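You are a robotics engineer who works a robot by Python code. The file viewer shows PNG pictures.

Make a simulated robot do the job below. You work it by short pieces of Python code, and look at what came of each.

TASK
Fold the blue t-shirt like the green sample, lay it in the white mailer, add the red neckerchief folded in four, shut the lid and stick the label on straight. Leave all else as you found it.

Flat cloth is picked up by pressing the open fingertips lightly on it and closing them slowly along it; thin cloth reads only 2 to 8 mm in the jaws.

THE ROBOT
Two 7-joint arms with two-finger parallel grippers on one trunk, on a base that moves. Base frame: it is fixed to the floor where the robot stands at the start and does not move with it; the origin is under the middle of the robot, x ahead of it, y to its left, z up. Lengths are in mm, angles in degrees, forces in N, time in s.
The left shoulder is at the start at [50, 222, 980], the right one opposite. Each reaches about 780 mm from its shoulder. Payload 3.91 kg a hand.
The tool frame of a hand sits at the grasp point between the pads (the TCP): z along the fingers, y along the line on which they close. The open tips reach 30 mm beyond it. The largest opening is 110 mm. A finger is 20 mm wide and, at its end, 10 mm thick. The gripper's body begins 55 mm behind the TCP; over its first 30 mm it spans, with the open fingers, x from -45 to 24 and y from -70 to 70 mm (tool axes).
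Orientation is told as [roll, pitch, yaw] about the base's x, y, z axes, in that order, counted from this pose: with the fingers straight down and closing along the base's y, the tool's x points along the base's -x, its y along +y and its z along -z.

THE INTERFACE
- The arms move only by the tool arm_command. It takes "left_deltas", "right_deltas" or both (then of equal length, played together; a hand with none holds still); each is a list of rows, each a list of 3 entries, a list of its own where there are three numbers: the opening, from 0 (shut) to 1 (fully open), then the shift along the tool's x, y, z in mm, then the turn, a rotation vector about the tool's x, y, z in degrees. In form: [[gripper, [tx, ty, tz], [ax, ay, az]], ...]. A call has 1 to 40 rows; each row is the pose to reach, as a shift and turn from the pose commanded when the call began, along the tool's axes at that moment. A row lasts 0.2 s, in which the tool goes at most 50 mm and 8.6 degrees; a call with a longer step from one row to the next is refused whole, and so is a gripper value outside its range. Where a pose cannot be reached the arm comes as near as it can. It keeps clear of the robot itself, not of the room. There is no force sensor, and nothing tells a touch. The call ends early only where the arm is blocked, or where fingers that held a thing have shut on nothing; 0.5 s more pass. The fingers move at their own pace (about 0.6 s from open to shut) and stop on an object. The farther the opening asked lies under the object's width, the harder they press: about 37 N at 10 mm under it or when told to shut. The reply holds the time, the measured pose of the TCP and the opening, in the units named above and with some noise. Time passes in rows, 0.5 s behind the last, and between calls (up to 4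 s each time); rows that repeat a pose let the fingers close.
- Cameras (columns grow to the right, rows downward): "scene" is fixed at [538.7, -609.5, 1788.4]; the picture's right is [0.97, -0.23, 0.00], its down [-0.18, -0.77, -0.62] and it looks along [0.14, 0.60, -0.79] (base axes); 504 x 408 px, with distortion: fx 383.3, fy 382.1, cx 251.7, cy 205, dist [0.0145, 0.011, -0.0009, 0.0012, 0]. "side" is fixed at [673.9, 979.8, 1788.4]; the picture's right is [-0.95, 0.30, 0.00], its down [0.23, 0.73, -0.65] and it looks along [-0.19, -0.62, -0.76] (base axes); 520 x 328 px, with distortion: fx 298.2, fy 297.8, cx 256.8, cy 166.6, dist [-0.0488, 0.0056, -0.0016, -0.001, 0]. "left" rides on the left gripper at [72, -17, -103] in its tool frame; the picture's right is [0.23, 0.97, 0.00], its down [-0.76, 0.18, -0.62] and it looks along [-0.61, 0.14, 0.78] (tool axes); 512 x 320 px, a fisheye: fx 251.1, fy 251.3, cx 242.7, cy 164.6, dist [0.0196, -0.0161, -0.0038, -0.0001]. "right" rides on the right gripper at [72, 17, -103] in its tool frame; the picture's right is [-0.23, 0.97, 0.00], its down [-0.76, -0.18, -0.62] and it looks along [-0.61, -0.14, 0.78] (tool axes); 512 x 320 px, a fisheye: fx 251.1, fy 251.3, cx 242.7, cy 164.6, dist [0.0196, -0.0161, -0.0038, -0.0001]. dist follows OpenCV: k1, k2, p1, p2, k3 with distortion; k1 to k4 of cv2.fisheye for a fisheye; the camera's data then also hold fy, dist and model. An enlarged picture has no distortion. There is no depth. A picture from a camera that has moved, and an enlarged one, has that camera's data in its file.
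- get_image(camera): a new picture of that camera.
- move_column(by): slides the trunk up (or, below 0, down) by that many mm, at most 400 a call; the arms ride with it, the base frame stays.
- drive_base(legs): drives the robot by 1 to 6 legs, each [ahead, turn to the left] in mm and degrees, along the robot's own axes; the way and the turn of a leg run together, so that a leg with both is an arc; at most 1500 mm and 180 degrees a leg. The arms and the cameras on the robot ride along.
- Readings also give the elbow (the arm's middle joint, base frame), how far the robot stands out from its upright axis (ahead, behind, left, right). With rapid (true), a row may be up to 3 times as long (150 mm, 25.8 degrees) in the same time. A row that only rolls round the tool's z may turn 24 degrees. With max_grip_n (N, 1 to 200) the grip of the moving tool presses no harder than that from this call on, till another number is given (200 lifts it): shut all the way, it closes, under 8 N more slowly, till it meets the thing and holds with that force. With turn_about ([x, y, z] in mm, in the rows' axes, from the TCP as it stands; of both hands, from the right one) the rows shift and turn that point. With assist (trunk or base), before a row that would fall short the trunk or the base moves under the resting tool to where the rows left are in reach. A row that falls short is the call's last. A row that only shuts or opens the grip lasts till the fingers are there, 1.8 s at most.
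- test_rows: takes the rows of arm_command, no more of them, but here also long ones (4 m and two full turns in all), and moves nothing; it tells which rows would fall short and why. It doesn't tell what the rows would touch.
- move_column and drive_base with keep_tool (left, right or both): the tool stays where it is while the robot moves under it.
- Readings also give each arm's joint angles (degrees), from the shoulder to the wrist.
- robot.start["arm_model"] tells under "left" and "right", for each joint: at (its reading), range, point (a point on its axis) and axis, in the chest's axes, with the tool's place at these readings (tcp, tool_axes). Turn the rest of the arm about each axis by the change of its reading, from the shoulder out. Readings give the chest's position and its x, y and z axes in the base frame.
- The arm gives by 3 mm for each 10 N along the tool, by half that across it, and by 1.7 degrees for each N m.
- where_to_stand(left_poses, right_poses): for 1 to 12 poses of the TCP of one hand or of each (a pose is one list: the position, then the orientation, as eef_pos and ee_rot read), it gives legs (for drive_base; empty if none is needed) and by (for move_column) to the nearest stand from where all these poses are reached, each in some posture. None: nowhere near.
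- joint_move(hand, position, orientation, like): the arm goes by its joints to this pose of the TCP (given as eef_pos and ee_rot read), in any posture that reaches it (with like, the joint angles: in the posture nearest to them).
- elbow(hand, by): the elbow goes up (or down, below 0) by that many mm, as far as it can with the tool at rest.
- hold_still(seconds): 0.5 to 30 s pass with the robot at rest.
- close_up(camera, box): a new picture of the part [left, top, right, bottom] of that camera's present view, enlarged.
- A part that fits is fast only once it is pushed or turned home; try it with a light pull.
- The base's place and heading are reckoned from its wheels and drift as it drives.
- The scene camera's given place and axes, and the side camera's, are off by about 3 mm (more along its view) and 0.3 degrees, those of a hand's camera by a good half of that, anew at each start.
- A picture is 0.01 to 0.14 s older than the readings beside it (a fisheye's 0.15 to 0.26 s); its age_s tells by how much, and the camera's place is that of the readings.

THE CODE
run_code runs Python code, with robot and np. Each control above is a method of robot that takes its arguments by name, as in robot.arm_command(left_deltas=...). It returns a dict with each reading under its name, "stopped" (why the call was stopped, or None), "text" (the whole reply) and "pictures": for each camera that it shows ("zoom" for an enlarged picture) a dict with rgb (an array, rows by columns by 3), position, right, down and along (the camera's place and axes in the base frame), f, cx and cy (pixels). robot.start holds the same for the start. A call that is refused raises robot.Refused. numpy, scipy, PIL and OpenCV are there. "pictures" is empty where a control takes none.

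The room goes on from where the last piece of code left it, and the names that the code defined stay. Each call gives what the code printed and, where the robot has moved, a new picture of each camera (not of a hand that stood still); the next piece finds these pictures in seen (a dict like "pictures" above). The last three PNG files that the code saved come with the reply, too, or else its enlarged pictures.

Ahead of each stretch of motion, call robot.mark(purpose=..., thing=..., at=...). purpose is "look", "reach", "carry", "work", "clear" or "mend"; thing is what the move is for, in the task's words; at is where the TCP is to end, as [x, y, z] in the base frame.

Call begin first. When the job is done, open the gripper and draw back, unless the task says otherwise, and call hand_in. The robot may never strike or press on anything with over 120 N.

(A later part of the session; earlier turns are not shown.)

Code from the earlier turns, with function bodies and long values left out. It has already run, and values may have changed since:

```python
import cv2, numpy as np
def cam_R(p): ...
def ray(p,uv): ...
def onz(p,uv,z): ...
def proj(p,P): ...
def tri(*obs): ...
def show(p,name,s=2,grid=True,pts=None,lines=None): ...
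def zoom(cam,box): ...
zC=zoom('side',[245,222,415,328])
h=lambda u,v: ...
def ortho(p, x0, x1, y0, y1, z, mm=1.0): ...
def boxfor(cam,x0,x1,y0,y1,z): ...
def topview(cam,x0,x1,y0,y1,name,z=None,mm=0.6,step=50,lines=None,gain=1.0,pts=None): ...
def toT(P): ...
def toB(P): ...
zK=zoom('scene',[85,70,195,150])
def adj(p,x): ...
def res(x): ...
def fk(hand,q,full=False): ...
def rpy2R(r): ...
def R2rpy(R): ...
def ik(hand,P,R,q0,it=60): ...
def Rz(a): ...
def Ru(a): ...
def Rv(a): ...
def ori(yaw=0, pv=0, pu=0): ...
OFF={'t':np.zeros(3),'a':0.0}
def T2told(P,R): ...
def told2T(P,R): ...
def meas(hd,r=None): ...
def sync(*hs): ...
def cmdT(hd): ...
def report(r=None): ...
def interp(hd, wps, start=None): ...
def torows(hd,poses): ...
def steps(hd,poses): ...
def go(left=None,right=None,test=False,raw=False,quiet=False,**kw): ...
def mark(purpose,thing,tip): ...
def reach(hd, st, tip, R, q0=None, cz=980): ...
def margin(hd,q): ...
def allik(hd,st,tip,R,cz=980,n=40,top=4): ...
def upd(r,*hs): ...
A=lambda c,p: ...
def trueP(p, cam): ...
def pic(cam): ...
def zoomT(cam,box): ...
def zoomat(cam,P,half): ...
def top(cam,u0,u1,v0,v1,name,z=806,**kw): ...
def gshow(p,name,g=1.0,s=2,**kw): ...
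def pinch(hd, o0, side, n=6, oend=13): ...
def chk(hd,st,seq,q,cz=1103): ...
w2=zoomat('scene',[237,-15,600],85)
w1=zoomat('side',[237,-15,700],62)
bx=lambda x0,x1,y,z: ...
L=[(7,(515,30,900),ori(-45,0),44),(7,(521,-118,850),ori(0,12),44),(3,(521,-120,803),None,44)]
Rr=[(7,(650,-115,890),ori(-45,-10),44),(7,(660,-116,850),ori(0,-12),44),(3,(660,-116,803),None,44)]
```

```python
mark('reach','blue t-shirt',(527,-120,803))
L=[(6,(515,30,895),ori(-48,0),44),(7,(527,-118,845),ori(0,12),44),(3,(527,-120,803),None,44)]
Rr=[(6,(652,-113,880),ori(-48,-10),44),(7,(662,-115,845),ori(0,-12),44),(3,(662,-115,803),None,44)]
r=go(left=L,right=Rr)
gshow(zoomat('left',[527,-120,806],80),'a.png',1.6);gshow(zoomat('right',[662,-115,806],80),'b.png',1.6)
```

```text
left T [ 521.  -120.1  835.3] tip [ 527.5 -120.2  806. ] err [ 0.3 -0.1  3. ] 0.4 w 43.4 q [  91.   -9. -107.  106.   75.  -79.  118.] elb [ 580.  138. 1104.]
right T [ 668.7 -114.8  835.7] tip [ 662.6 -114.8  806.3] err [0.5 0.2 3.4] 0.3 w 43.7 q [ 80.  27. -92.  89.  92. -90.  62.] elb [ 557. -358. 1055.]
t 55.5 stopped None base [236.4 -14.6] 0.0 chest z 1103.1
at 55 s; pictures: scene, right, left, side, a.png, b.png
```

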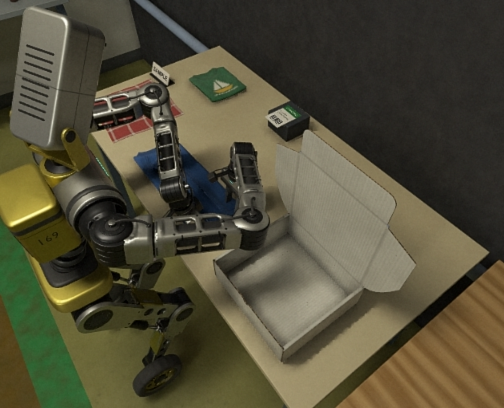

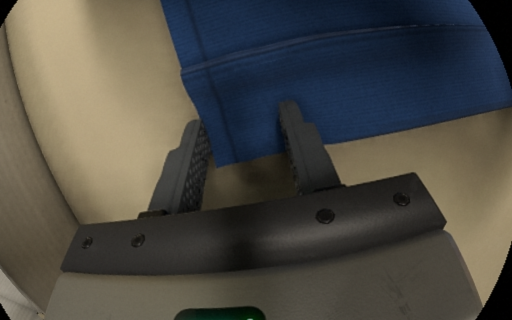

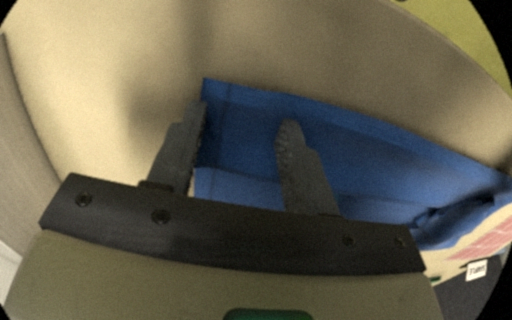

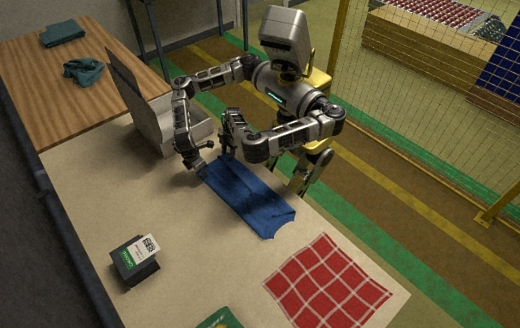

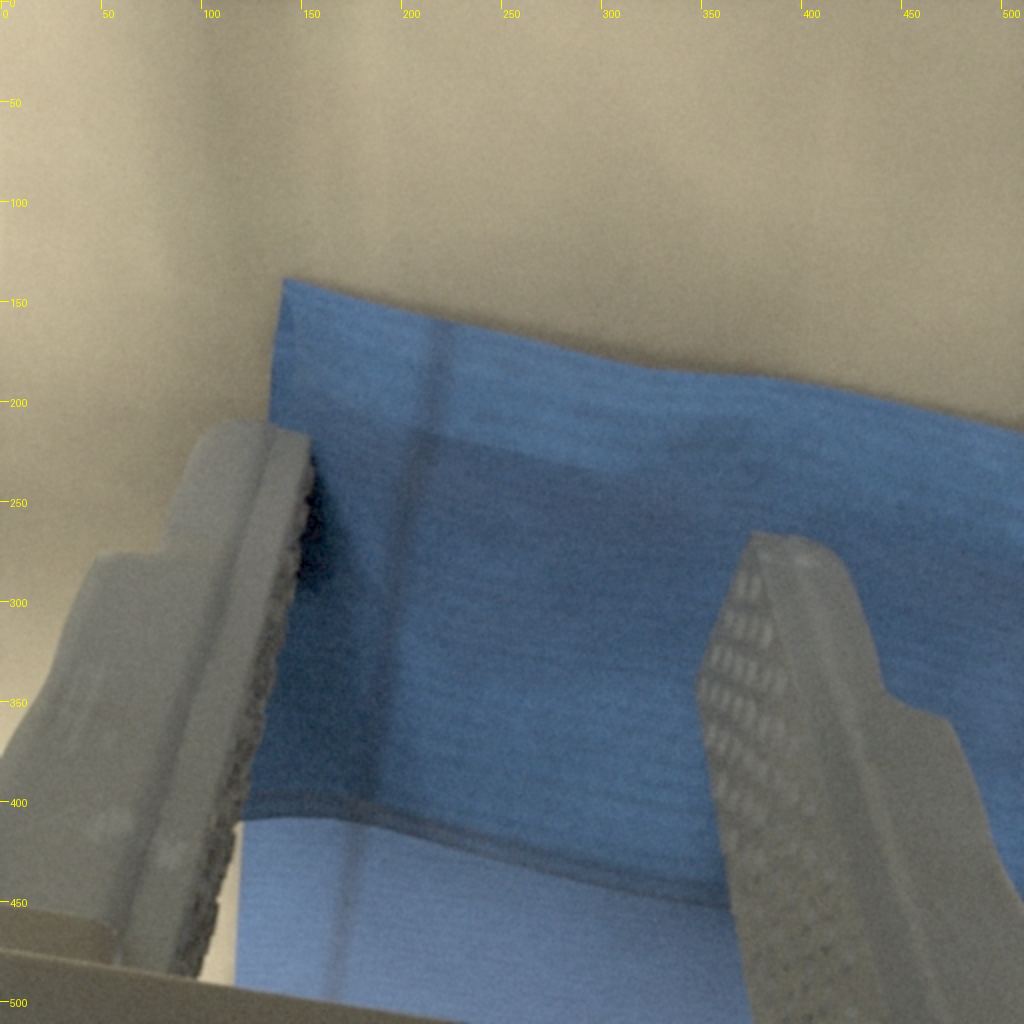

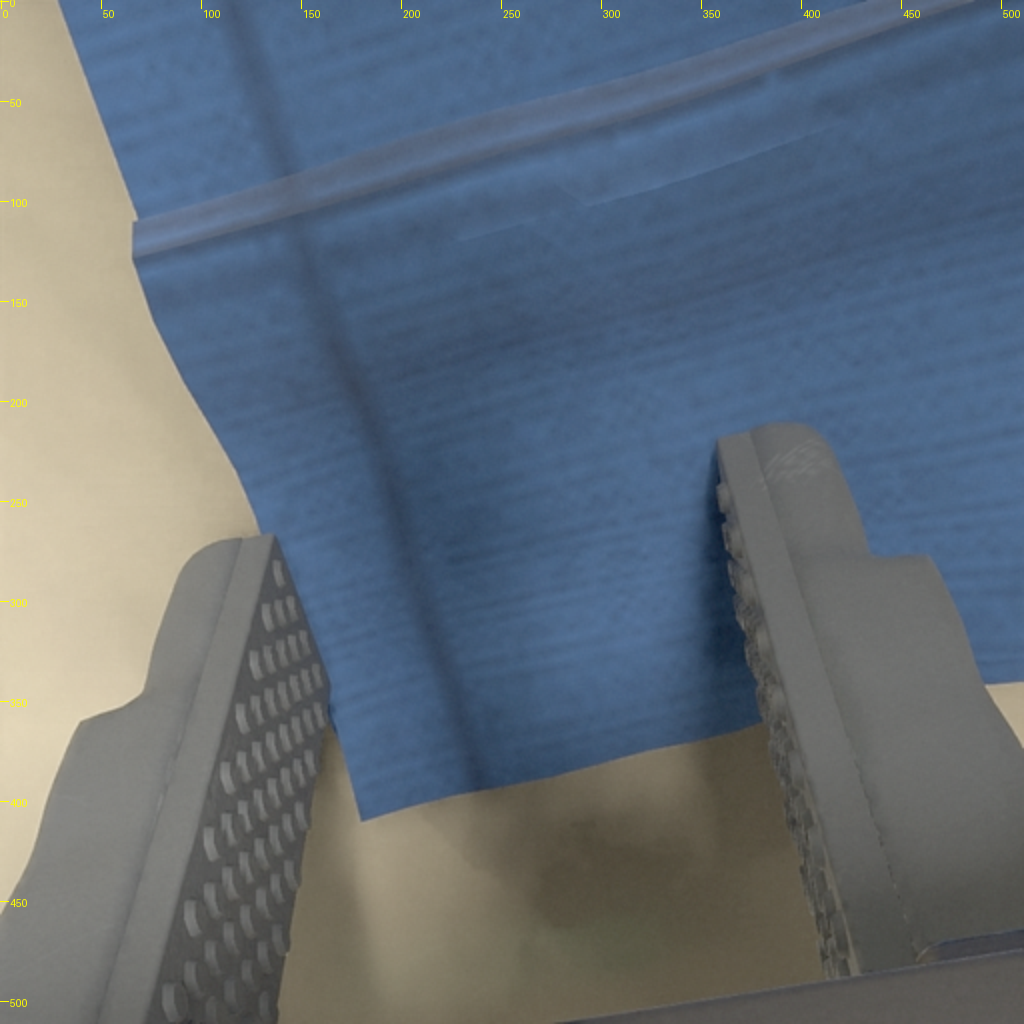

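```python
mark('work','blue t-shirt',(527,-100,803))
r=go(left=pinch('left',44,1),right=pinch('right',44,1),raw=True)
if min(r['left_gripper_width'],r['right_gripper_width'])>2:
    mark('work','blue t-shirt',(522,70,962))
    L=[(2,(527,-94,830),None,0),(4,(526,-45,912),None,0),(5,(522,70,962),ori(0,11),0)]
    Rr=[(2,(661.5,-89,830),None,0),(4,(660,-41,912),None,0),(5,(656,73,962),ori(0,-12),0)]
    go(left=L,right=Rr,test=True)
    r=go(left=L,right=Rr)
gshow(zoomat('side',[590,70,880],45),'a.png',1.4);gshow(zoomat('scene',[590,70,880],60),'b.png',1.4)
```

```text
left T [ 520.7 -101.9  835.4] tip [ 527.1 -102.1  806.1] err [-0.1 -1.9  3.1] 0.5 w 7.4 q [  92.   -6. -108.  110.   74.  -78.  119.] elb [ 584.  154. 1109.]
right T [669.  -95.6 835.5] tip [663.  -95.6 806.1] err [ 0.8 -0.6  3.2] 0.3 w 7.4 q [ 80.  24. -91.  87.  91. -89.  63.] elb [ 563. -343. 1054.]
t 57.4 stopped None base [236.4 -14.6] 0.0 chest z 1104.9
{'left': (np.float64(28.6), np.float64(0.2)), 'right': (np.float64(28.4), np.float64(0.0))} 11
every row is in reach
left T [516.4  70.  991.9] tip [522.2  69.9 962.5] err [0.2 0.  0.5] 0.4 w 7.2 q [108.  34. -87. 139.  99. -90. 105.] elb [ 534.  355. 1183.]
right T [662.9  72.6 991.6] tip [656.7  72.5 962.2] err [ 0.6 -0.4  0.3] 0.2 w 7.4 q [  95.   -7.  -82.   61.  103. -103.   71.] elb [ 580. -184. 1133.]
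t 60.1 stopped None base [236.4 -14.6] 0.0 chest z 1103.0
at 60 s; pictures: scene, right, left, side, a.png, b.png
```

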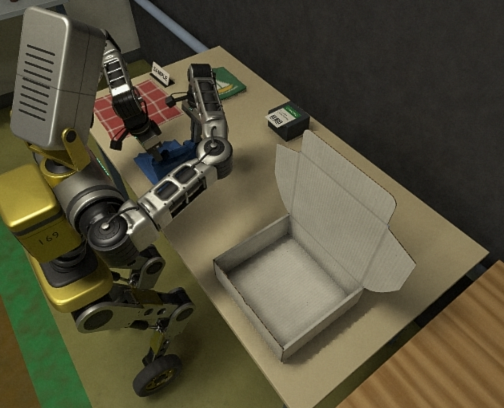

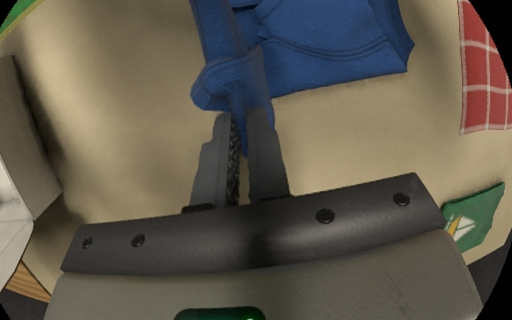

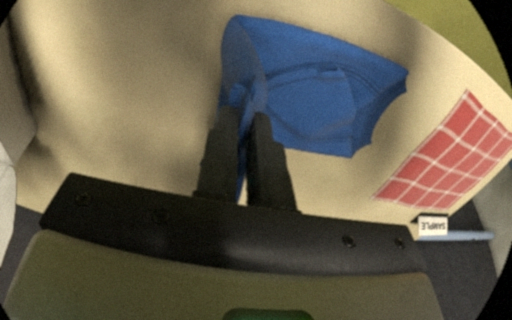

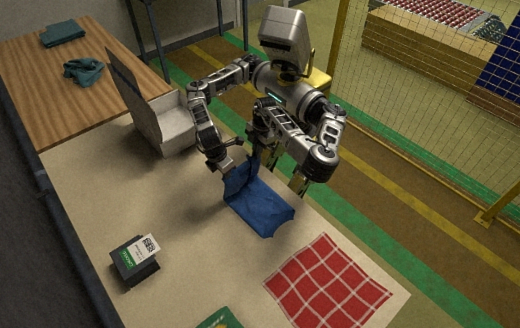

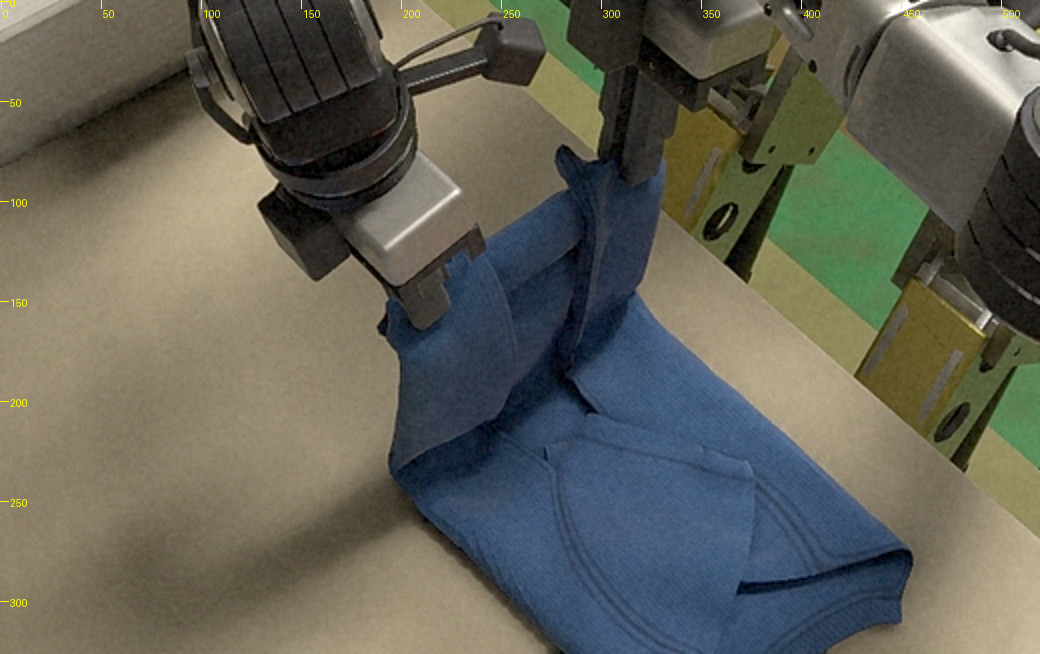

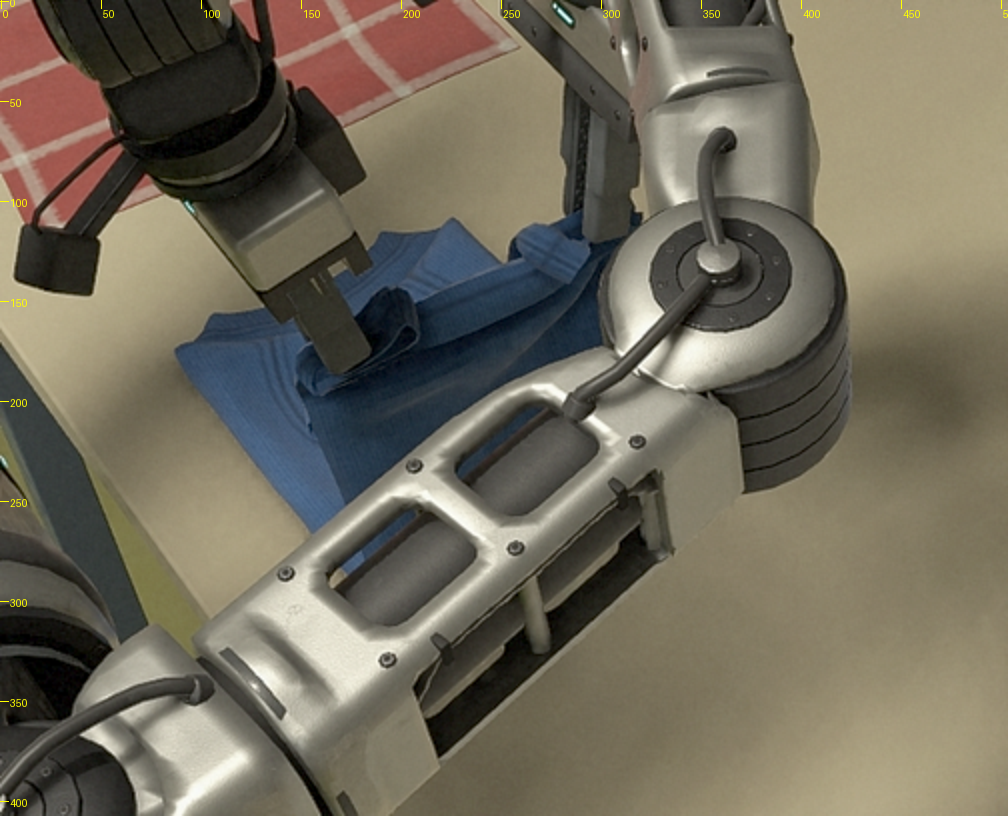

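```python
mark('work','blue t-shirt',(522,70,962))
upd(robot.drive_base(legs=[[0,25]],keep_tool='both'));report()
top('right',460,720,20,340,'a.png',z=808,mm=0.4,step=20,gain=1.7);top('side',460,720,20,340,'b.png',z=808,mm=0.4,step=20,gain=1.5)
```

```text
left T [517.   65.5 991.4] tip [522.7  65.4 962. ] err [0. 0. 0.] 0.0 w 7.2 q [105.  10. -87. 120.  95. -87.  86.] elb [ 441.  352. 1184.]
right T [663.5  66.5 991.1] tip [657.3  66.5 961.7] err [0. 0. 0.] 0.0 w 7.4 q [  93.   31.  -80.   94.  106. -101.   91.] elb [ 671. -215. 1122.]
t 64.8 stopped None base [238.6 -19.1] 24.0 chest z 1104.6
at 65 s; pictures: scene, right, left, side, a.png, b.png
```

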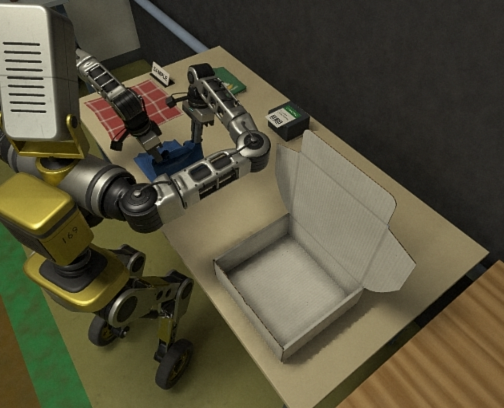

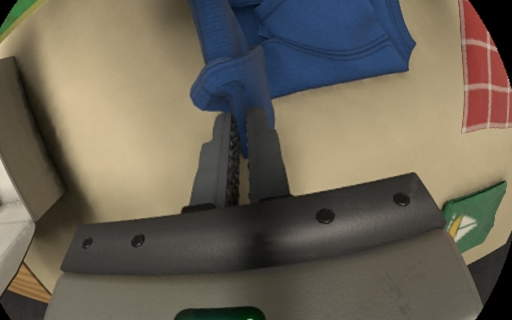

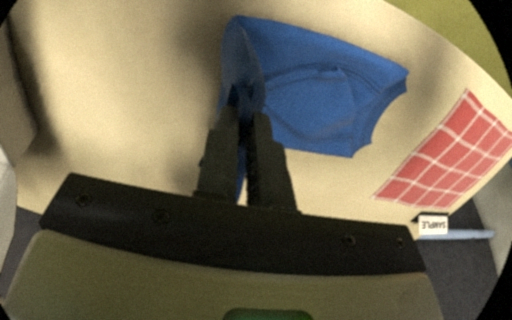

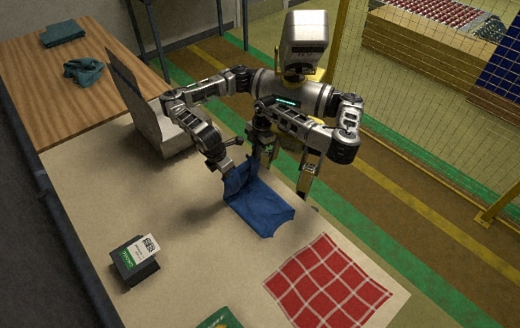

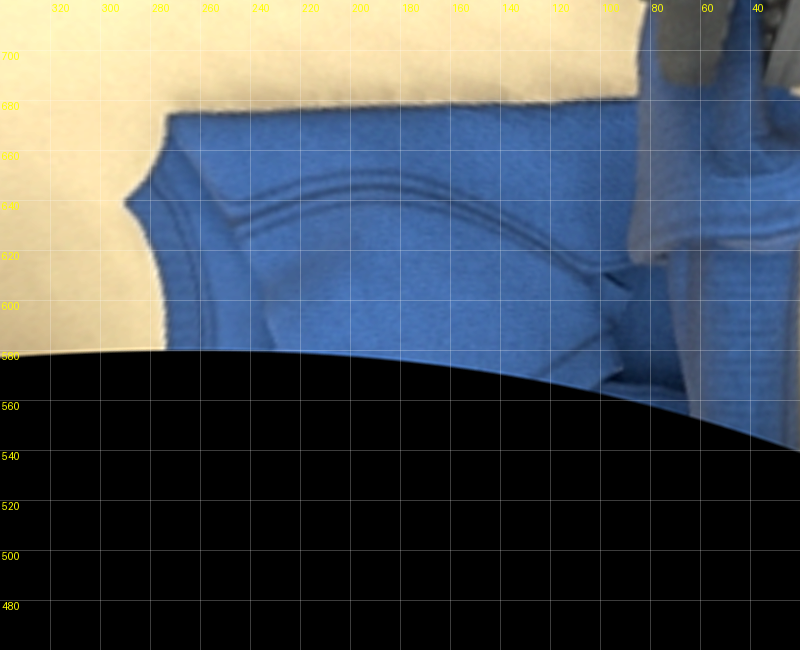

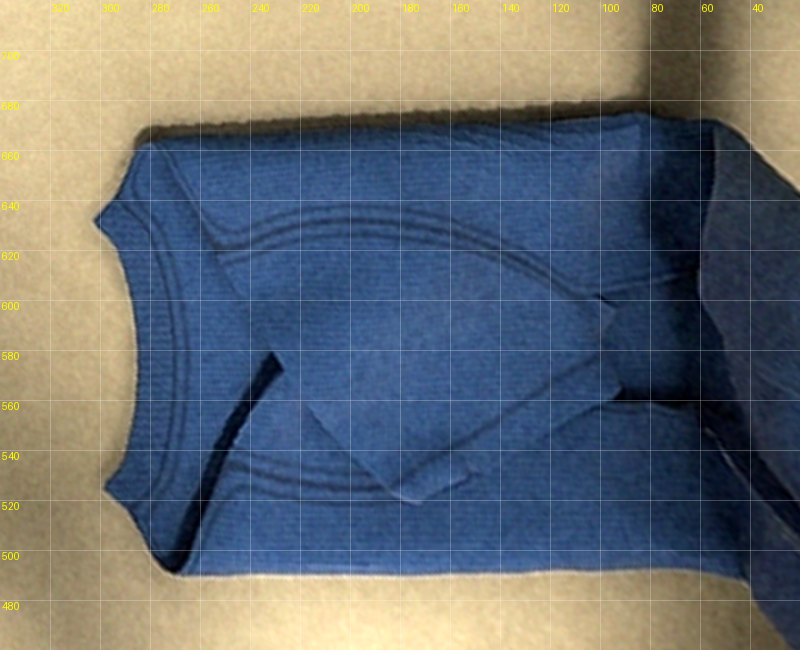

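```python
mark('work','blue t-shirt',(517,236,833))
L=[(3,(521,145,940),ori(0,12,-3),0),(3,(519,205,888),ori(0,12,-7),0),(4,(517.5,236,833),ori(0,12,-10),0)]
Rr=[(3,(656,147,940),ori(0,-12,-3),0),(3,(654,207,888),ori(0,-12,-7),0),(4,(652.5,238,833),ori(0,-12,-10),0)]
go(left=L,right=Rr,test=True)
r=go(left=L,right=Rr)
top('scene',440,740,20,340,'a.png',z=812,mm=0.4,step=20,gain=1.5);top('side',440,740,20,340,'b.png',z=812,mm=0.4,step=20,gain=1.5)
```

```text
{'left': (np.float64(29.7), np.float64(1.3)), 'right': (np.float64(30.0), np.float64(1.3))} 10
every row is in reach
left T [510.7 241.2 861.4] tip [517.1 236.1 832.5] err [-0.5  0.1 -0.5] 0.2 w 7.0 q [ 85.  52. -98. 128.  76. -68.  55.] elb [ 284.  489. 1085.]
right T [658.5 243.1 862.3] tip [652.3 238.1 833.4] err [-0.2  0.   0.4] 0.2 w 7.2 q [ 83. -18. -90.  28.  93. -98.  72.] elb [ 581.   11. 1071.]
t 67.3 stopped None base [238.6 -19.1] 24.0 chest z 1104.4
at 67 s; pictures: scene, right, left, side, a.png, b.png
```

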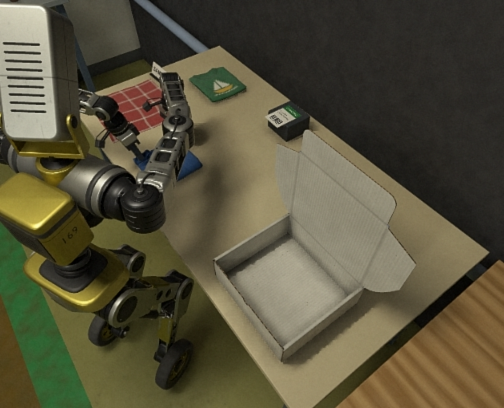

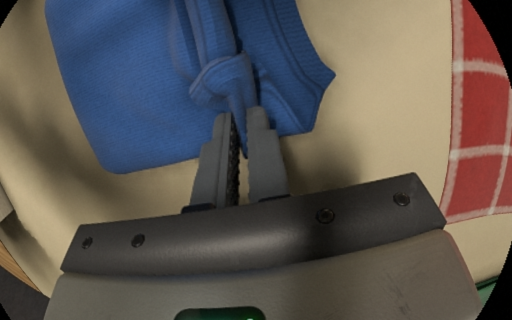

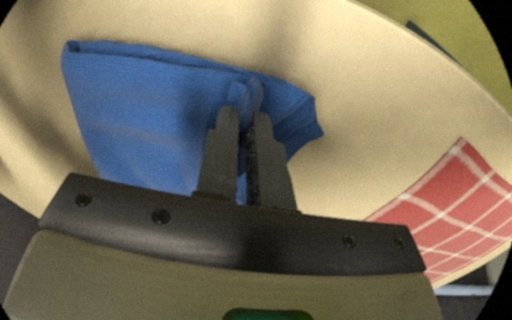

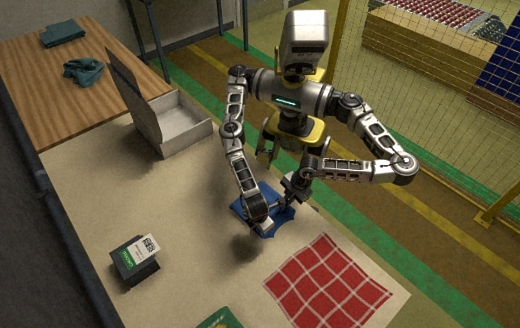

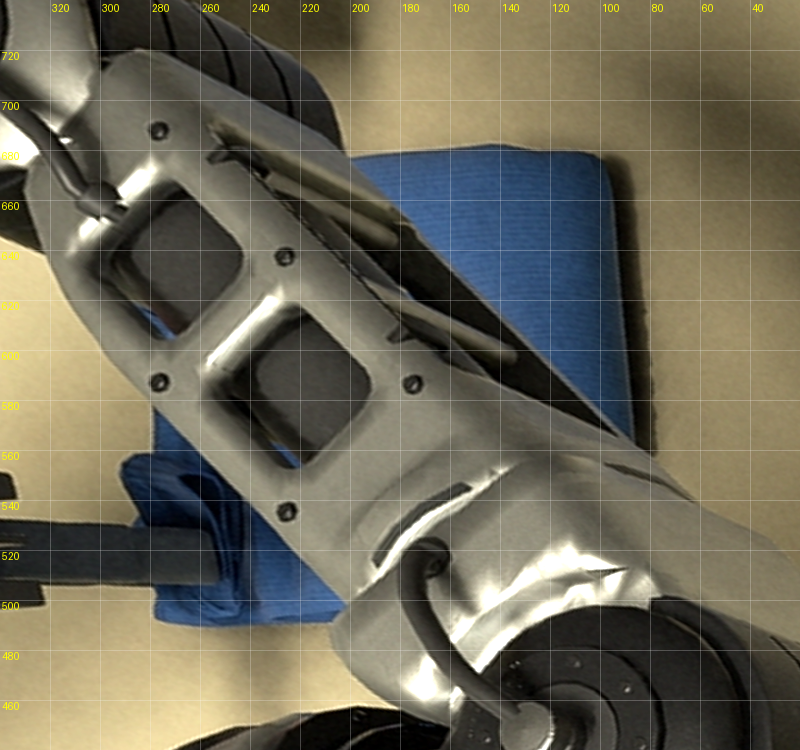

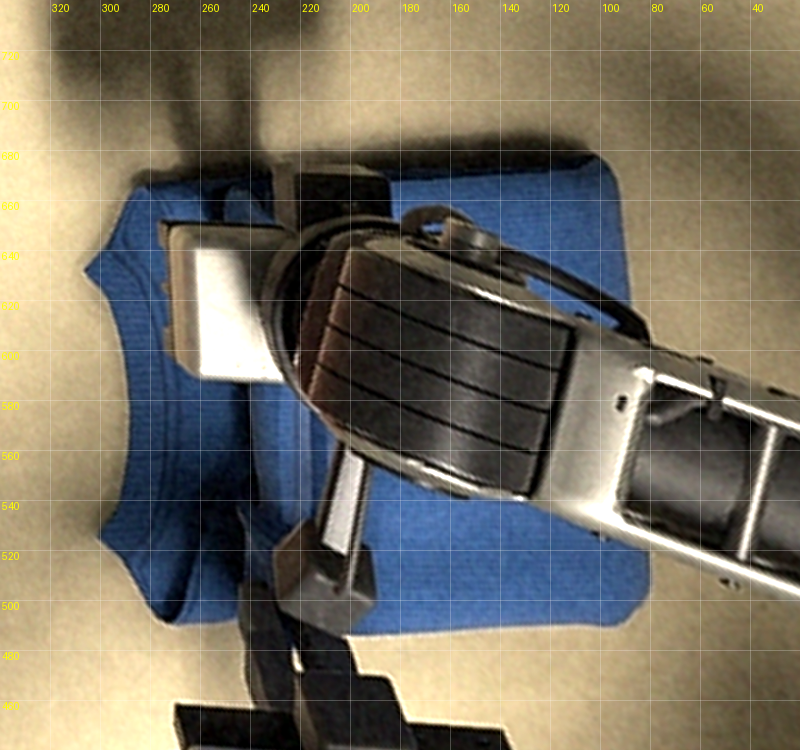

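```python
mark('clear','blue t-shirt',(517,300,880))
L=[(2,(517.5,243,833),ori(0,12,-4),42),(4,(517,292,829),ori(0,12,9),46),(4,(500,345,900),ori(0,6,8),46)]
Rr=[(2,(652.5,245,833),ori(0,-12,-3),42),(4,(652,294,829),ori(0,-12,11),46),(4,(648,280,895),ori(0,-8,10),50)]
go(left=L,right=Rr,test=True)
r=go(left=L,right=Rr)
top('right',440,740,20,340,'a.png',z=815,mm=0.4,step=20,gain=1.5);top('side',440,740,20,340,'b.png',z=815,mm=0.4,step=20,gain=1.5)
gshow(zoomat('left',[560,220,815],100),'c.png',1.4)
```

```text
{'left': (np.float64(30.3), np.float64(3.3)), 'right': (np.float64(25.9), np.float64(3.5))} 10
every row is in reach
left T [496.8 341.2 929.3] tip [500.1 345.4 899.8] err [-0.1  0.4 -0.2] 0.4 w 44.6 q [ 99.  58. -98. 126.  84. -88.  43.] elb [ 253.  497. 1130.]
right T [652.2 275.1 923.9] tip [647.9 280.2 894.6] err [ 0.   0.3 -0.4] 0.3 w 50.9 q [ 88.  -4. -86.  55.  95. -84.  82.] elb [ 626.  -41. 1098.]
t 70.1 stopped None base [238.6 -19.1] 24.0 chest z 1105.1
at 70 s; pictures: scene, right, left, side, a.png, b.png, c.png
```

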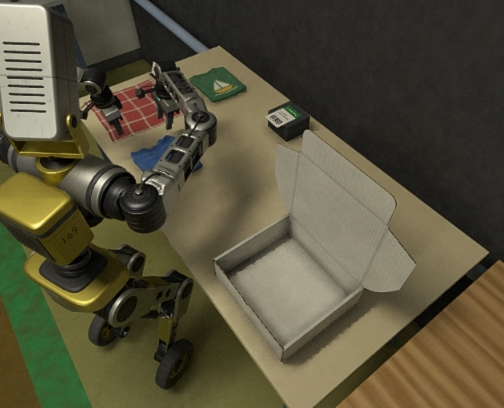

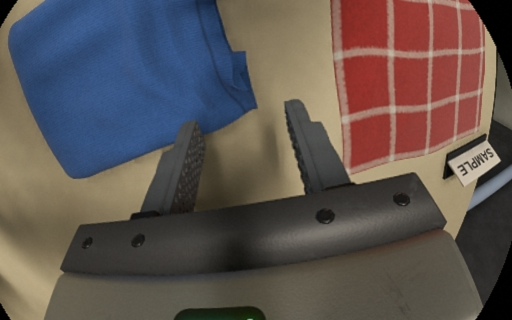

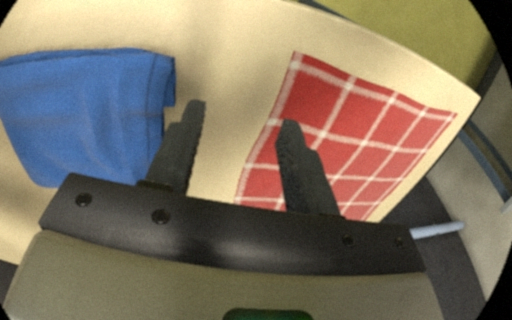

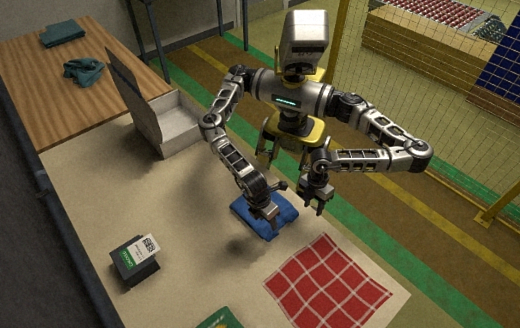

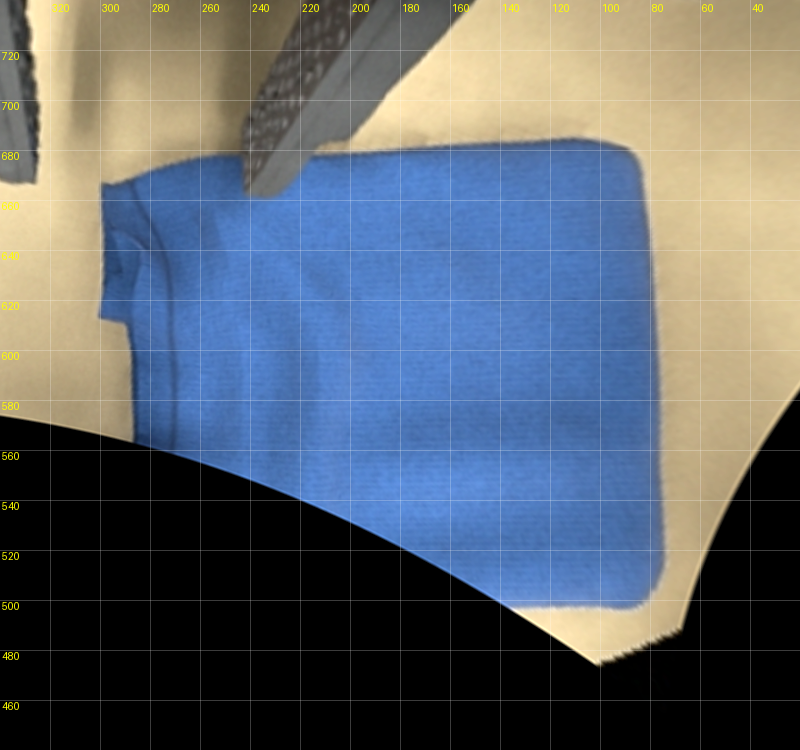

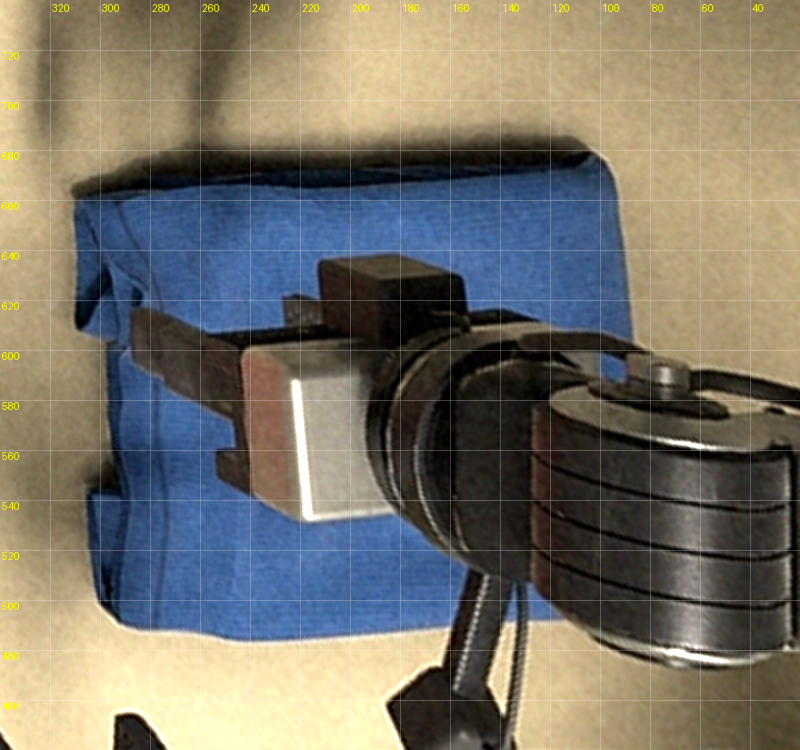

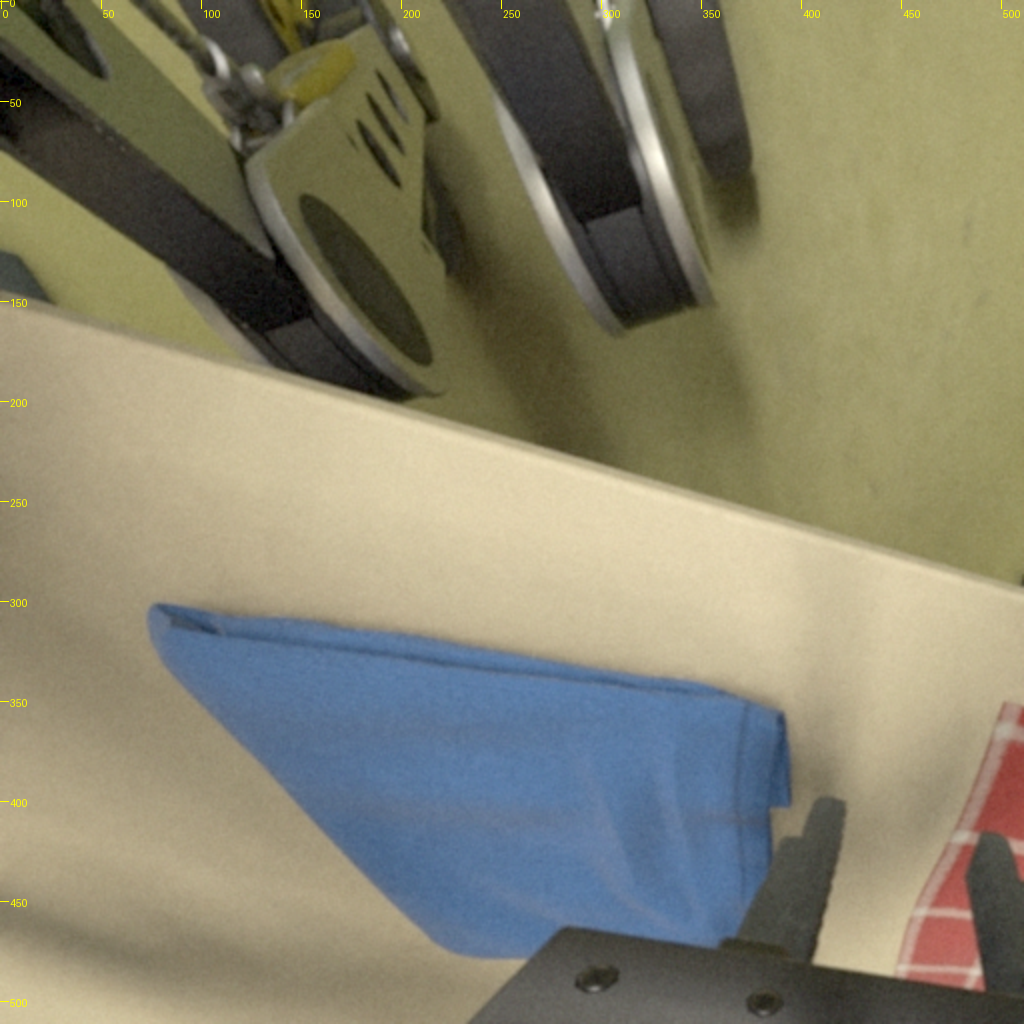

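```python
def redmap(a):
    a=a.astype(np.float32);return cv2.GaussianBlur((a[...,0]-a[...,1])/(a.sum(2)+30),(0,0),1.5)
def shift_between(pa,pb,u0,u1,v0,v1,z,f=redmap,m=25):
    a=f(ortho(pa,u0,u1,v0,v1,z,1.0));b=f(ortho(pb,u0-m,u1+m,v0-m,v1+m,z,1.0))
    c=cv2.matchTemplate(b,a,cv2.TM_CCOEFF_NORMED);i,j=np.unravel_index(c.argmax(),c.shape)
    return (i-m,j-m,round(float(c.max()),2))   # a minus b, along u and v
KS=trueP(zC,'side');KC=trueP(zK,'scene')
pL=pic('left');pR=pic('right')
print('left-side',shift_between(pL,KS,450,560,385,520,803),shift_between(pL,KS,455,560,600,720,803),'left-scene',shift_between(pL,KC,450,560,385,520,803))
print('right-side',shift_between(pR,KS,660,790,385,520,803),'right-scene',shift_between(pR,KC,660,790,385,520,803))
Rr=[(5,(592,150,900),ori(0),64),(4,(590,105,850),ori(0,0,3),64),(3,(590,104,804),None,64)]
car=[(3,(590,135,860),ori(0),0),(6,(592,120,1075),ori(0),0),(14,(612,-480,1075),ori(0,0,-22),0),(4,(612,-500,965),ori(0,0,-25),0),(6,(612,-385,840),ori(0,0,-10),0)]
go(right=Rr[:1]+Rr[2:]+car[1:],test=True)
```

```text
left-side (np.int64(9), np.int64(-4), 0.99) (np.int64(12), np.int64(-4), 0.97) left-scene (np.int64(8), np.int64(-5), 0.95)
right-side (np.int64(10), np.int64(-8), 0.98) right-scene (np.int64(9), np.int64(-10), 0.99)
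{'right': (np.float64(65.4), np.float64(2.6))} 38
right hand would fall short: row 22, 23, 24, 25, 26, 27, 28, 29, 30, 31, 32, 33, 34, 35, 36, 37, 38 (row 22: joint 1, 6 at its end (1 is at the shoulder); short by 7.0 mm and 0.0 degrees; another posture of the arm reaches the last pose; with assist the robot looks for a place from which the rows are in reach)
at 70 s; pictures: scene, side
```

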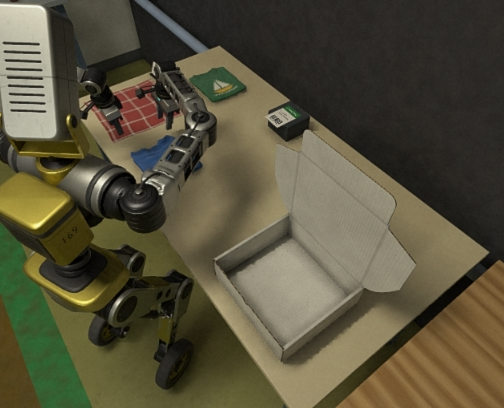

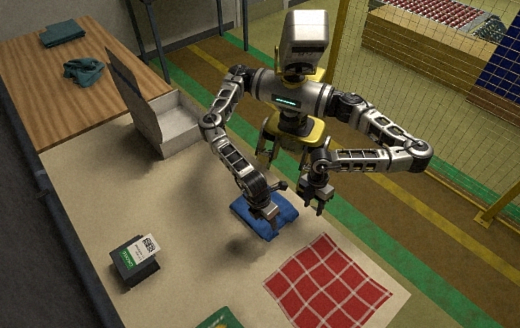

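```python
OFF['a']=-0.7;OFF['t']=np.array([4.,1,0])
mark('reach','blue t-shirt',(585,111,806))
Rr=[(5,(592,140,885),ori(0,0,4),66),(3,(585,111,840),ori(0,0,4),66),(3,(585,111,805),None,66)]
r=go(right=Rr)
gshow(zoomat('right',[585,111,812],100),'a.png',1.4)
top('side',440,740,20,340,'b.png',z=815,mm=0.4,step=20,gain=1.5)
```

```text
left T [488.4 345.6 929.7] tip [491.7 349.9 900.2] err [-0.2 -0.2  0.2] 0.4 w 44.6 q [ 99.  58. -98. 126.  84. -88.  43.] elb [ 253.  497. 1129.]
right T [585.  108.6 835.8] tip [585.1 110.8 805.9] err [-0.  -0.3  0.9] 0.3 w 65.8 q [ 84.  25. -98. 110.  79. -78. 111.] elb [ 670. -185. 1070.]
t 72.7 stopped None base [238.6 -19.1] 24.0 chest z 1103.8
at 73 s; pictures: scene, right, side, a.png, b.png
```

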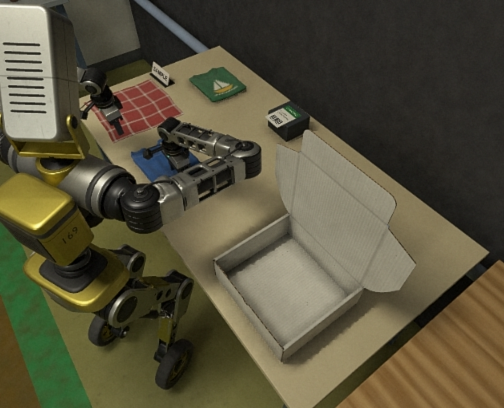

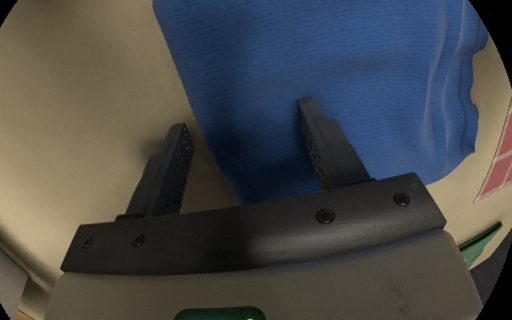

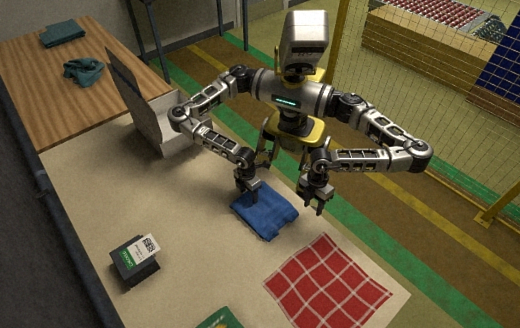

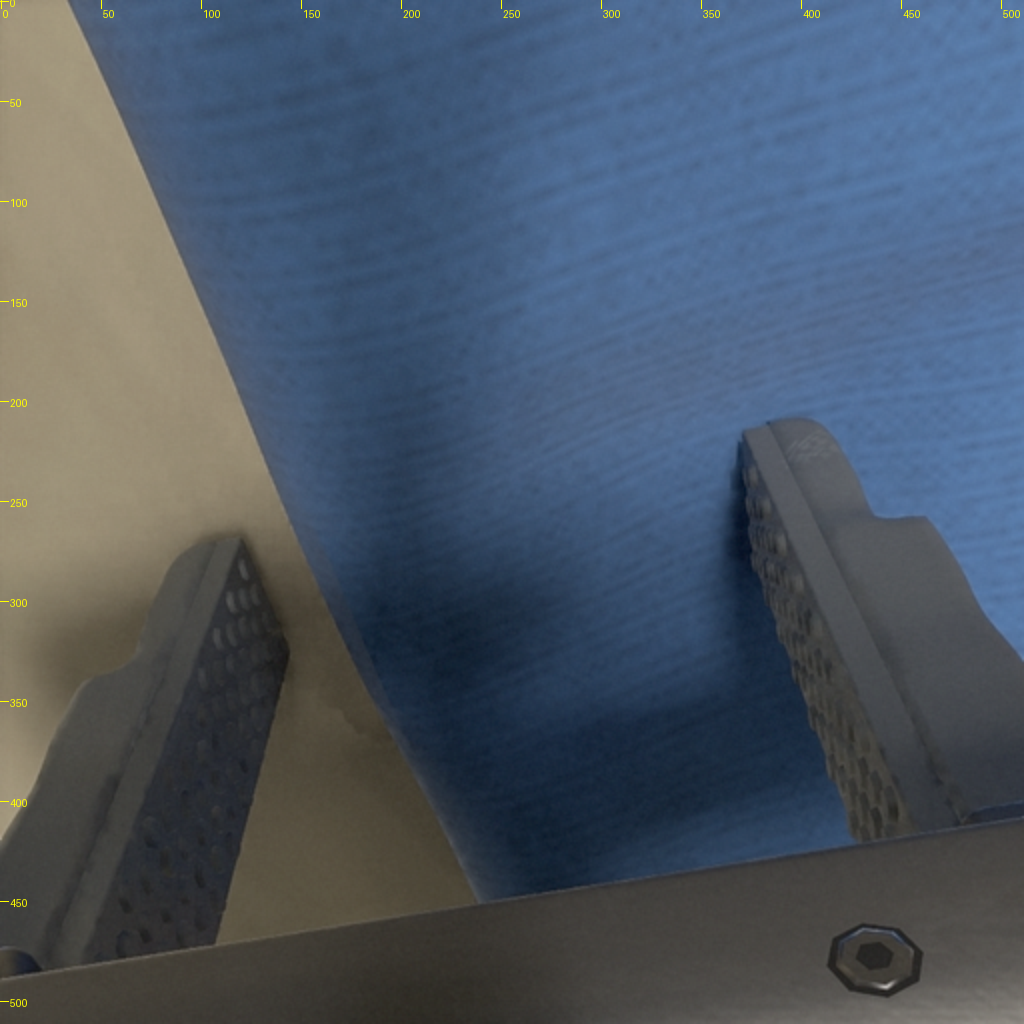

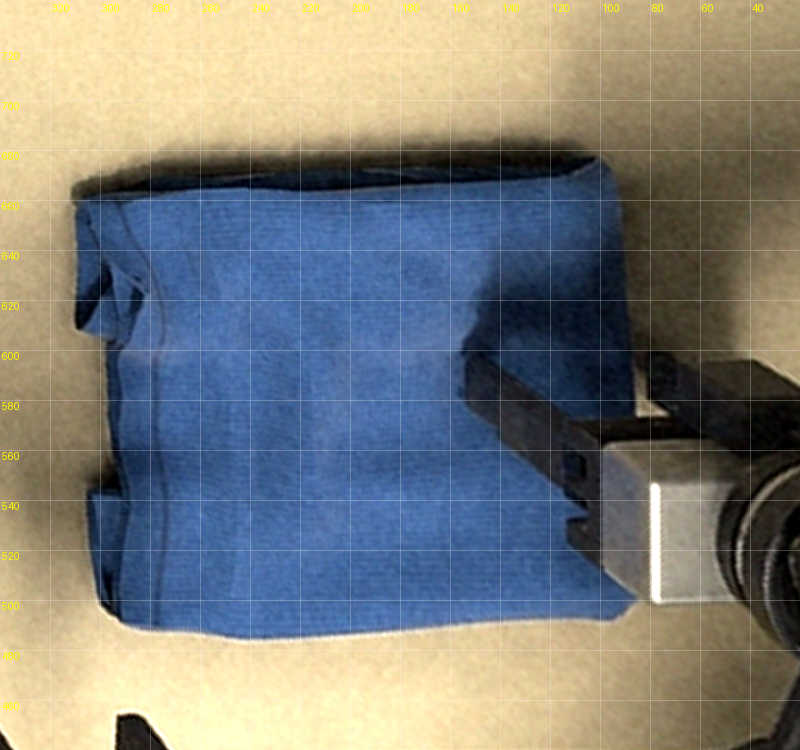

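```python
mark('work','blue t-shirt',(585,137,804))
ps=[]
for i in range(1,8):
    o=66-(66-18)*i/7; R=ori(0,0,4-2*i/7); ps.append((np.array([585,111+(66-o)/2,804.5])-30*R[:,2],R,o))
ps.append((np.array([585,138,804.5])-30*R[:,2],R,0))
r=go(right=ps,raw=True)
gshow(zoomat('right',[585,138,815],100),'a.png',1.4)
gshow(zoomat('side',[585,160,815],32),'b.png',1.4)
```

```text
left T [488.3 345.7 929.5] tip [491.6 349.9 900. ] err [-0.3 -0.2 -0. ] 0.4 w 44.6 q [ 99.  58. -98. 126.  84. -88.  43.] elb [ 253.  497. 1129.]
right T [585.1 136.5 837.7] tip [585.2 137.6 807.7] err [ 0.1 -0.5  3.2] 0.3 w 7.8 q [ 84.  18. -97. 103.  81. -80. 110.] elb [ 666. -152. 1069.]
t 74.6 stopped None base [238.6 -19.1] 24.0 chest z 1103.8
at 75 s; pictures: scene, right, side, a.png, b.png
```

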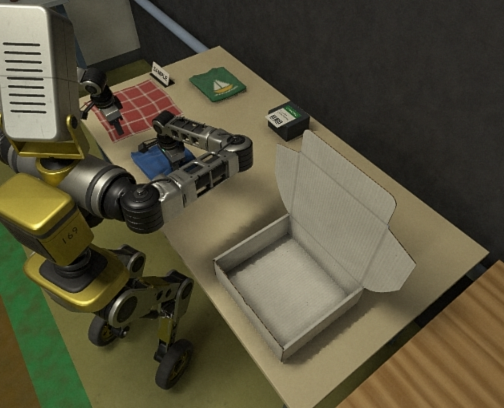

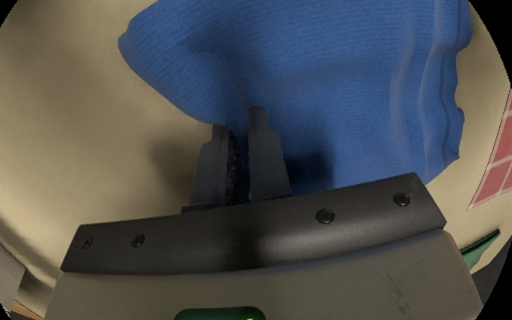

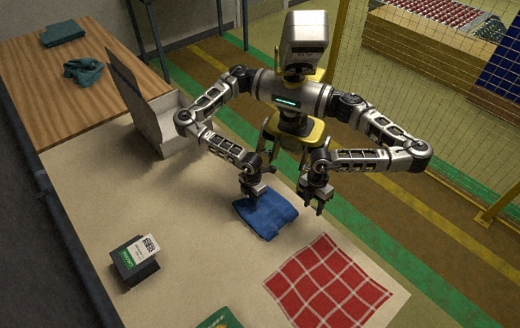

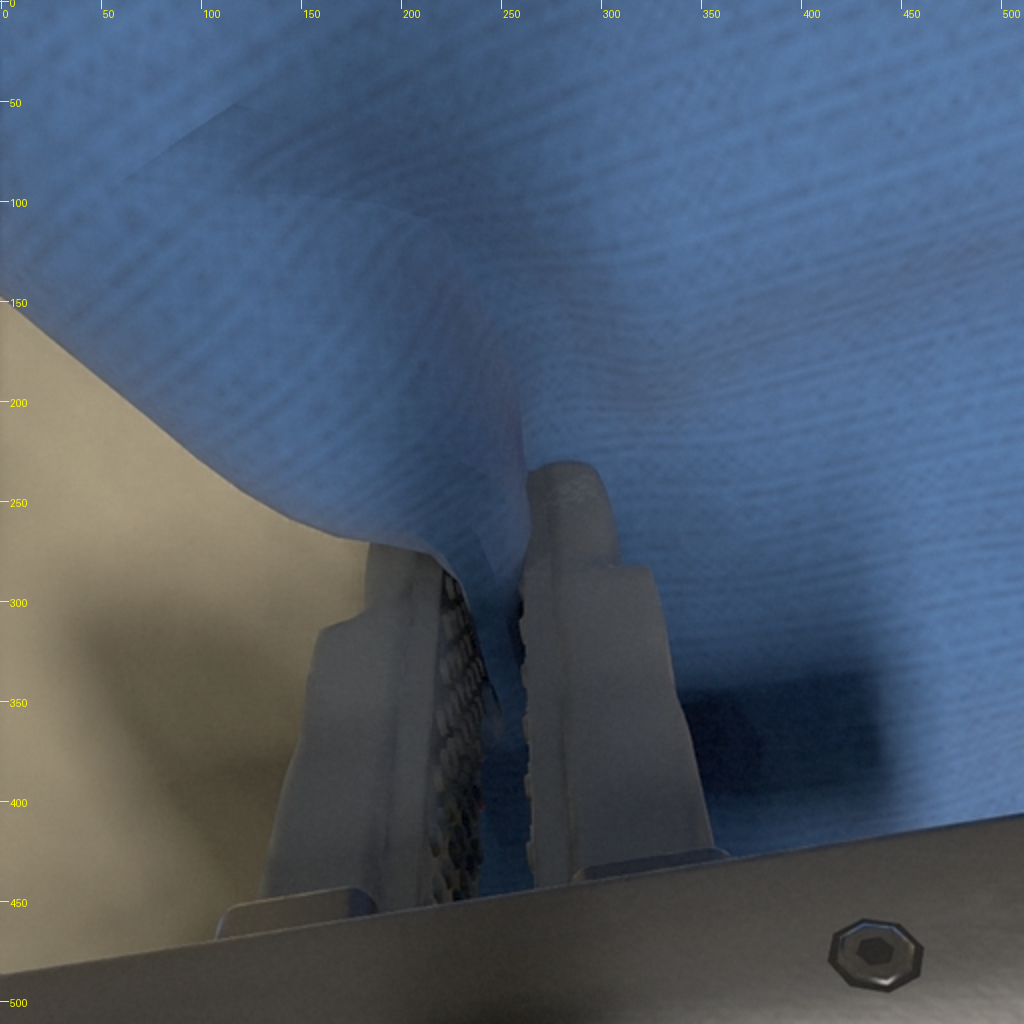

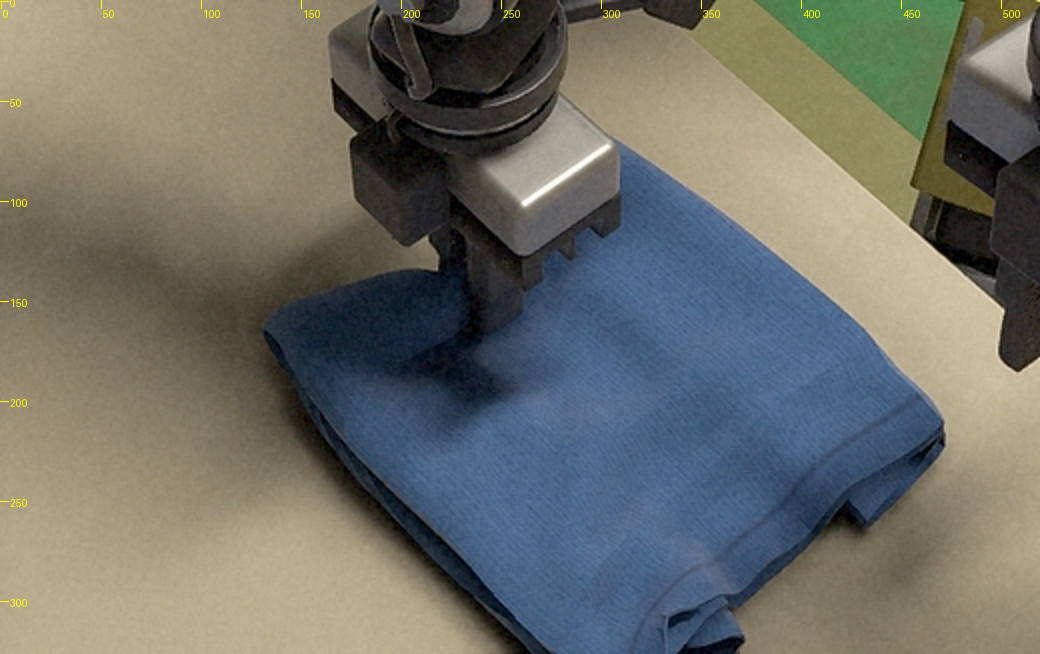

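```python
mark('carry','blue t-shirt',(585,130,1090))
r=go(right=[(2,(585,141,830),ori(0,0,2),0),(5,(585,160,965),ori(0,0,0),0),(5,(585,120,1090),ori(0,0,0),0)])
gshow(zoomat('side',[585,120,1010],42),'a.png',1.4);gshow(zoomat('scene',[585,120,1010],55),'b.png',1.4)
```

```text
left T [488.7 346.1 929.2] tip [491.9 350.3 899.7] err [ 0.   0.2 -0.3] 0.3 w 44.6 q [ 99.  58. -98. 126.  84. -88.  43.] elb [ 254.  498. 1130.]
right T [ 585.4  120.1 1119.8] tip [ 585.3  120.1 1089.8] err [ 0.4  0.1 -0.2] 0.2 w 7.8 q [ 116.   18.  -82.   93.  116. -103.  105.] elb [ 640. -160. 1234.]
t 77.5 stopped None base [238.6 -19.1] 24.0 chest z 1104.9
at 78 s; pictures: scene, right, side, a.png, b.png
```

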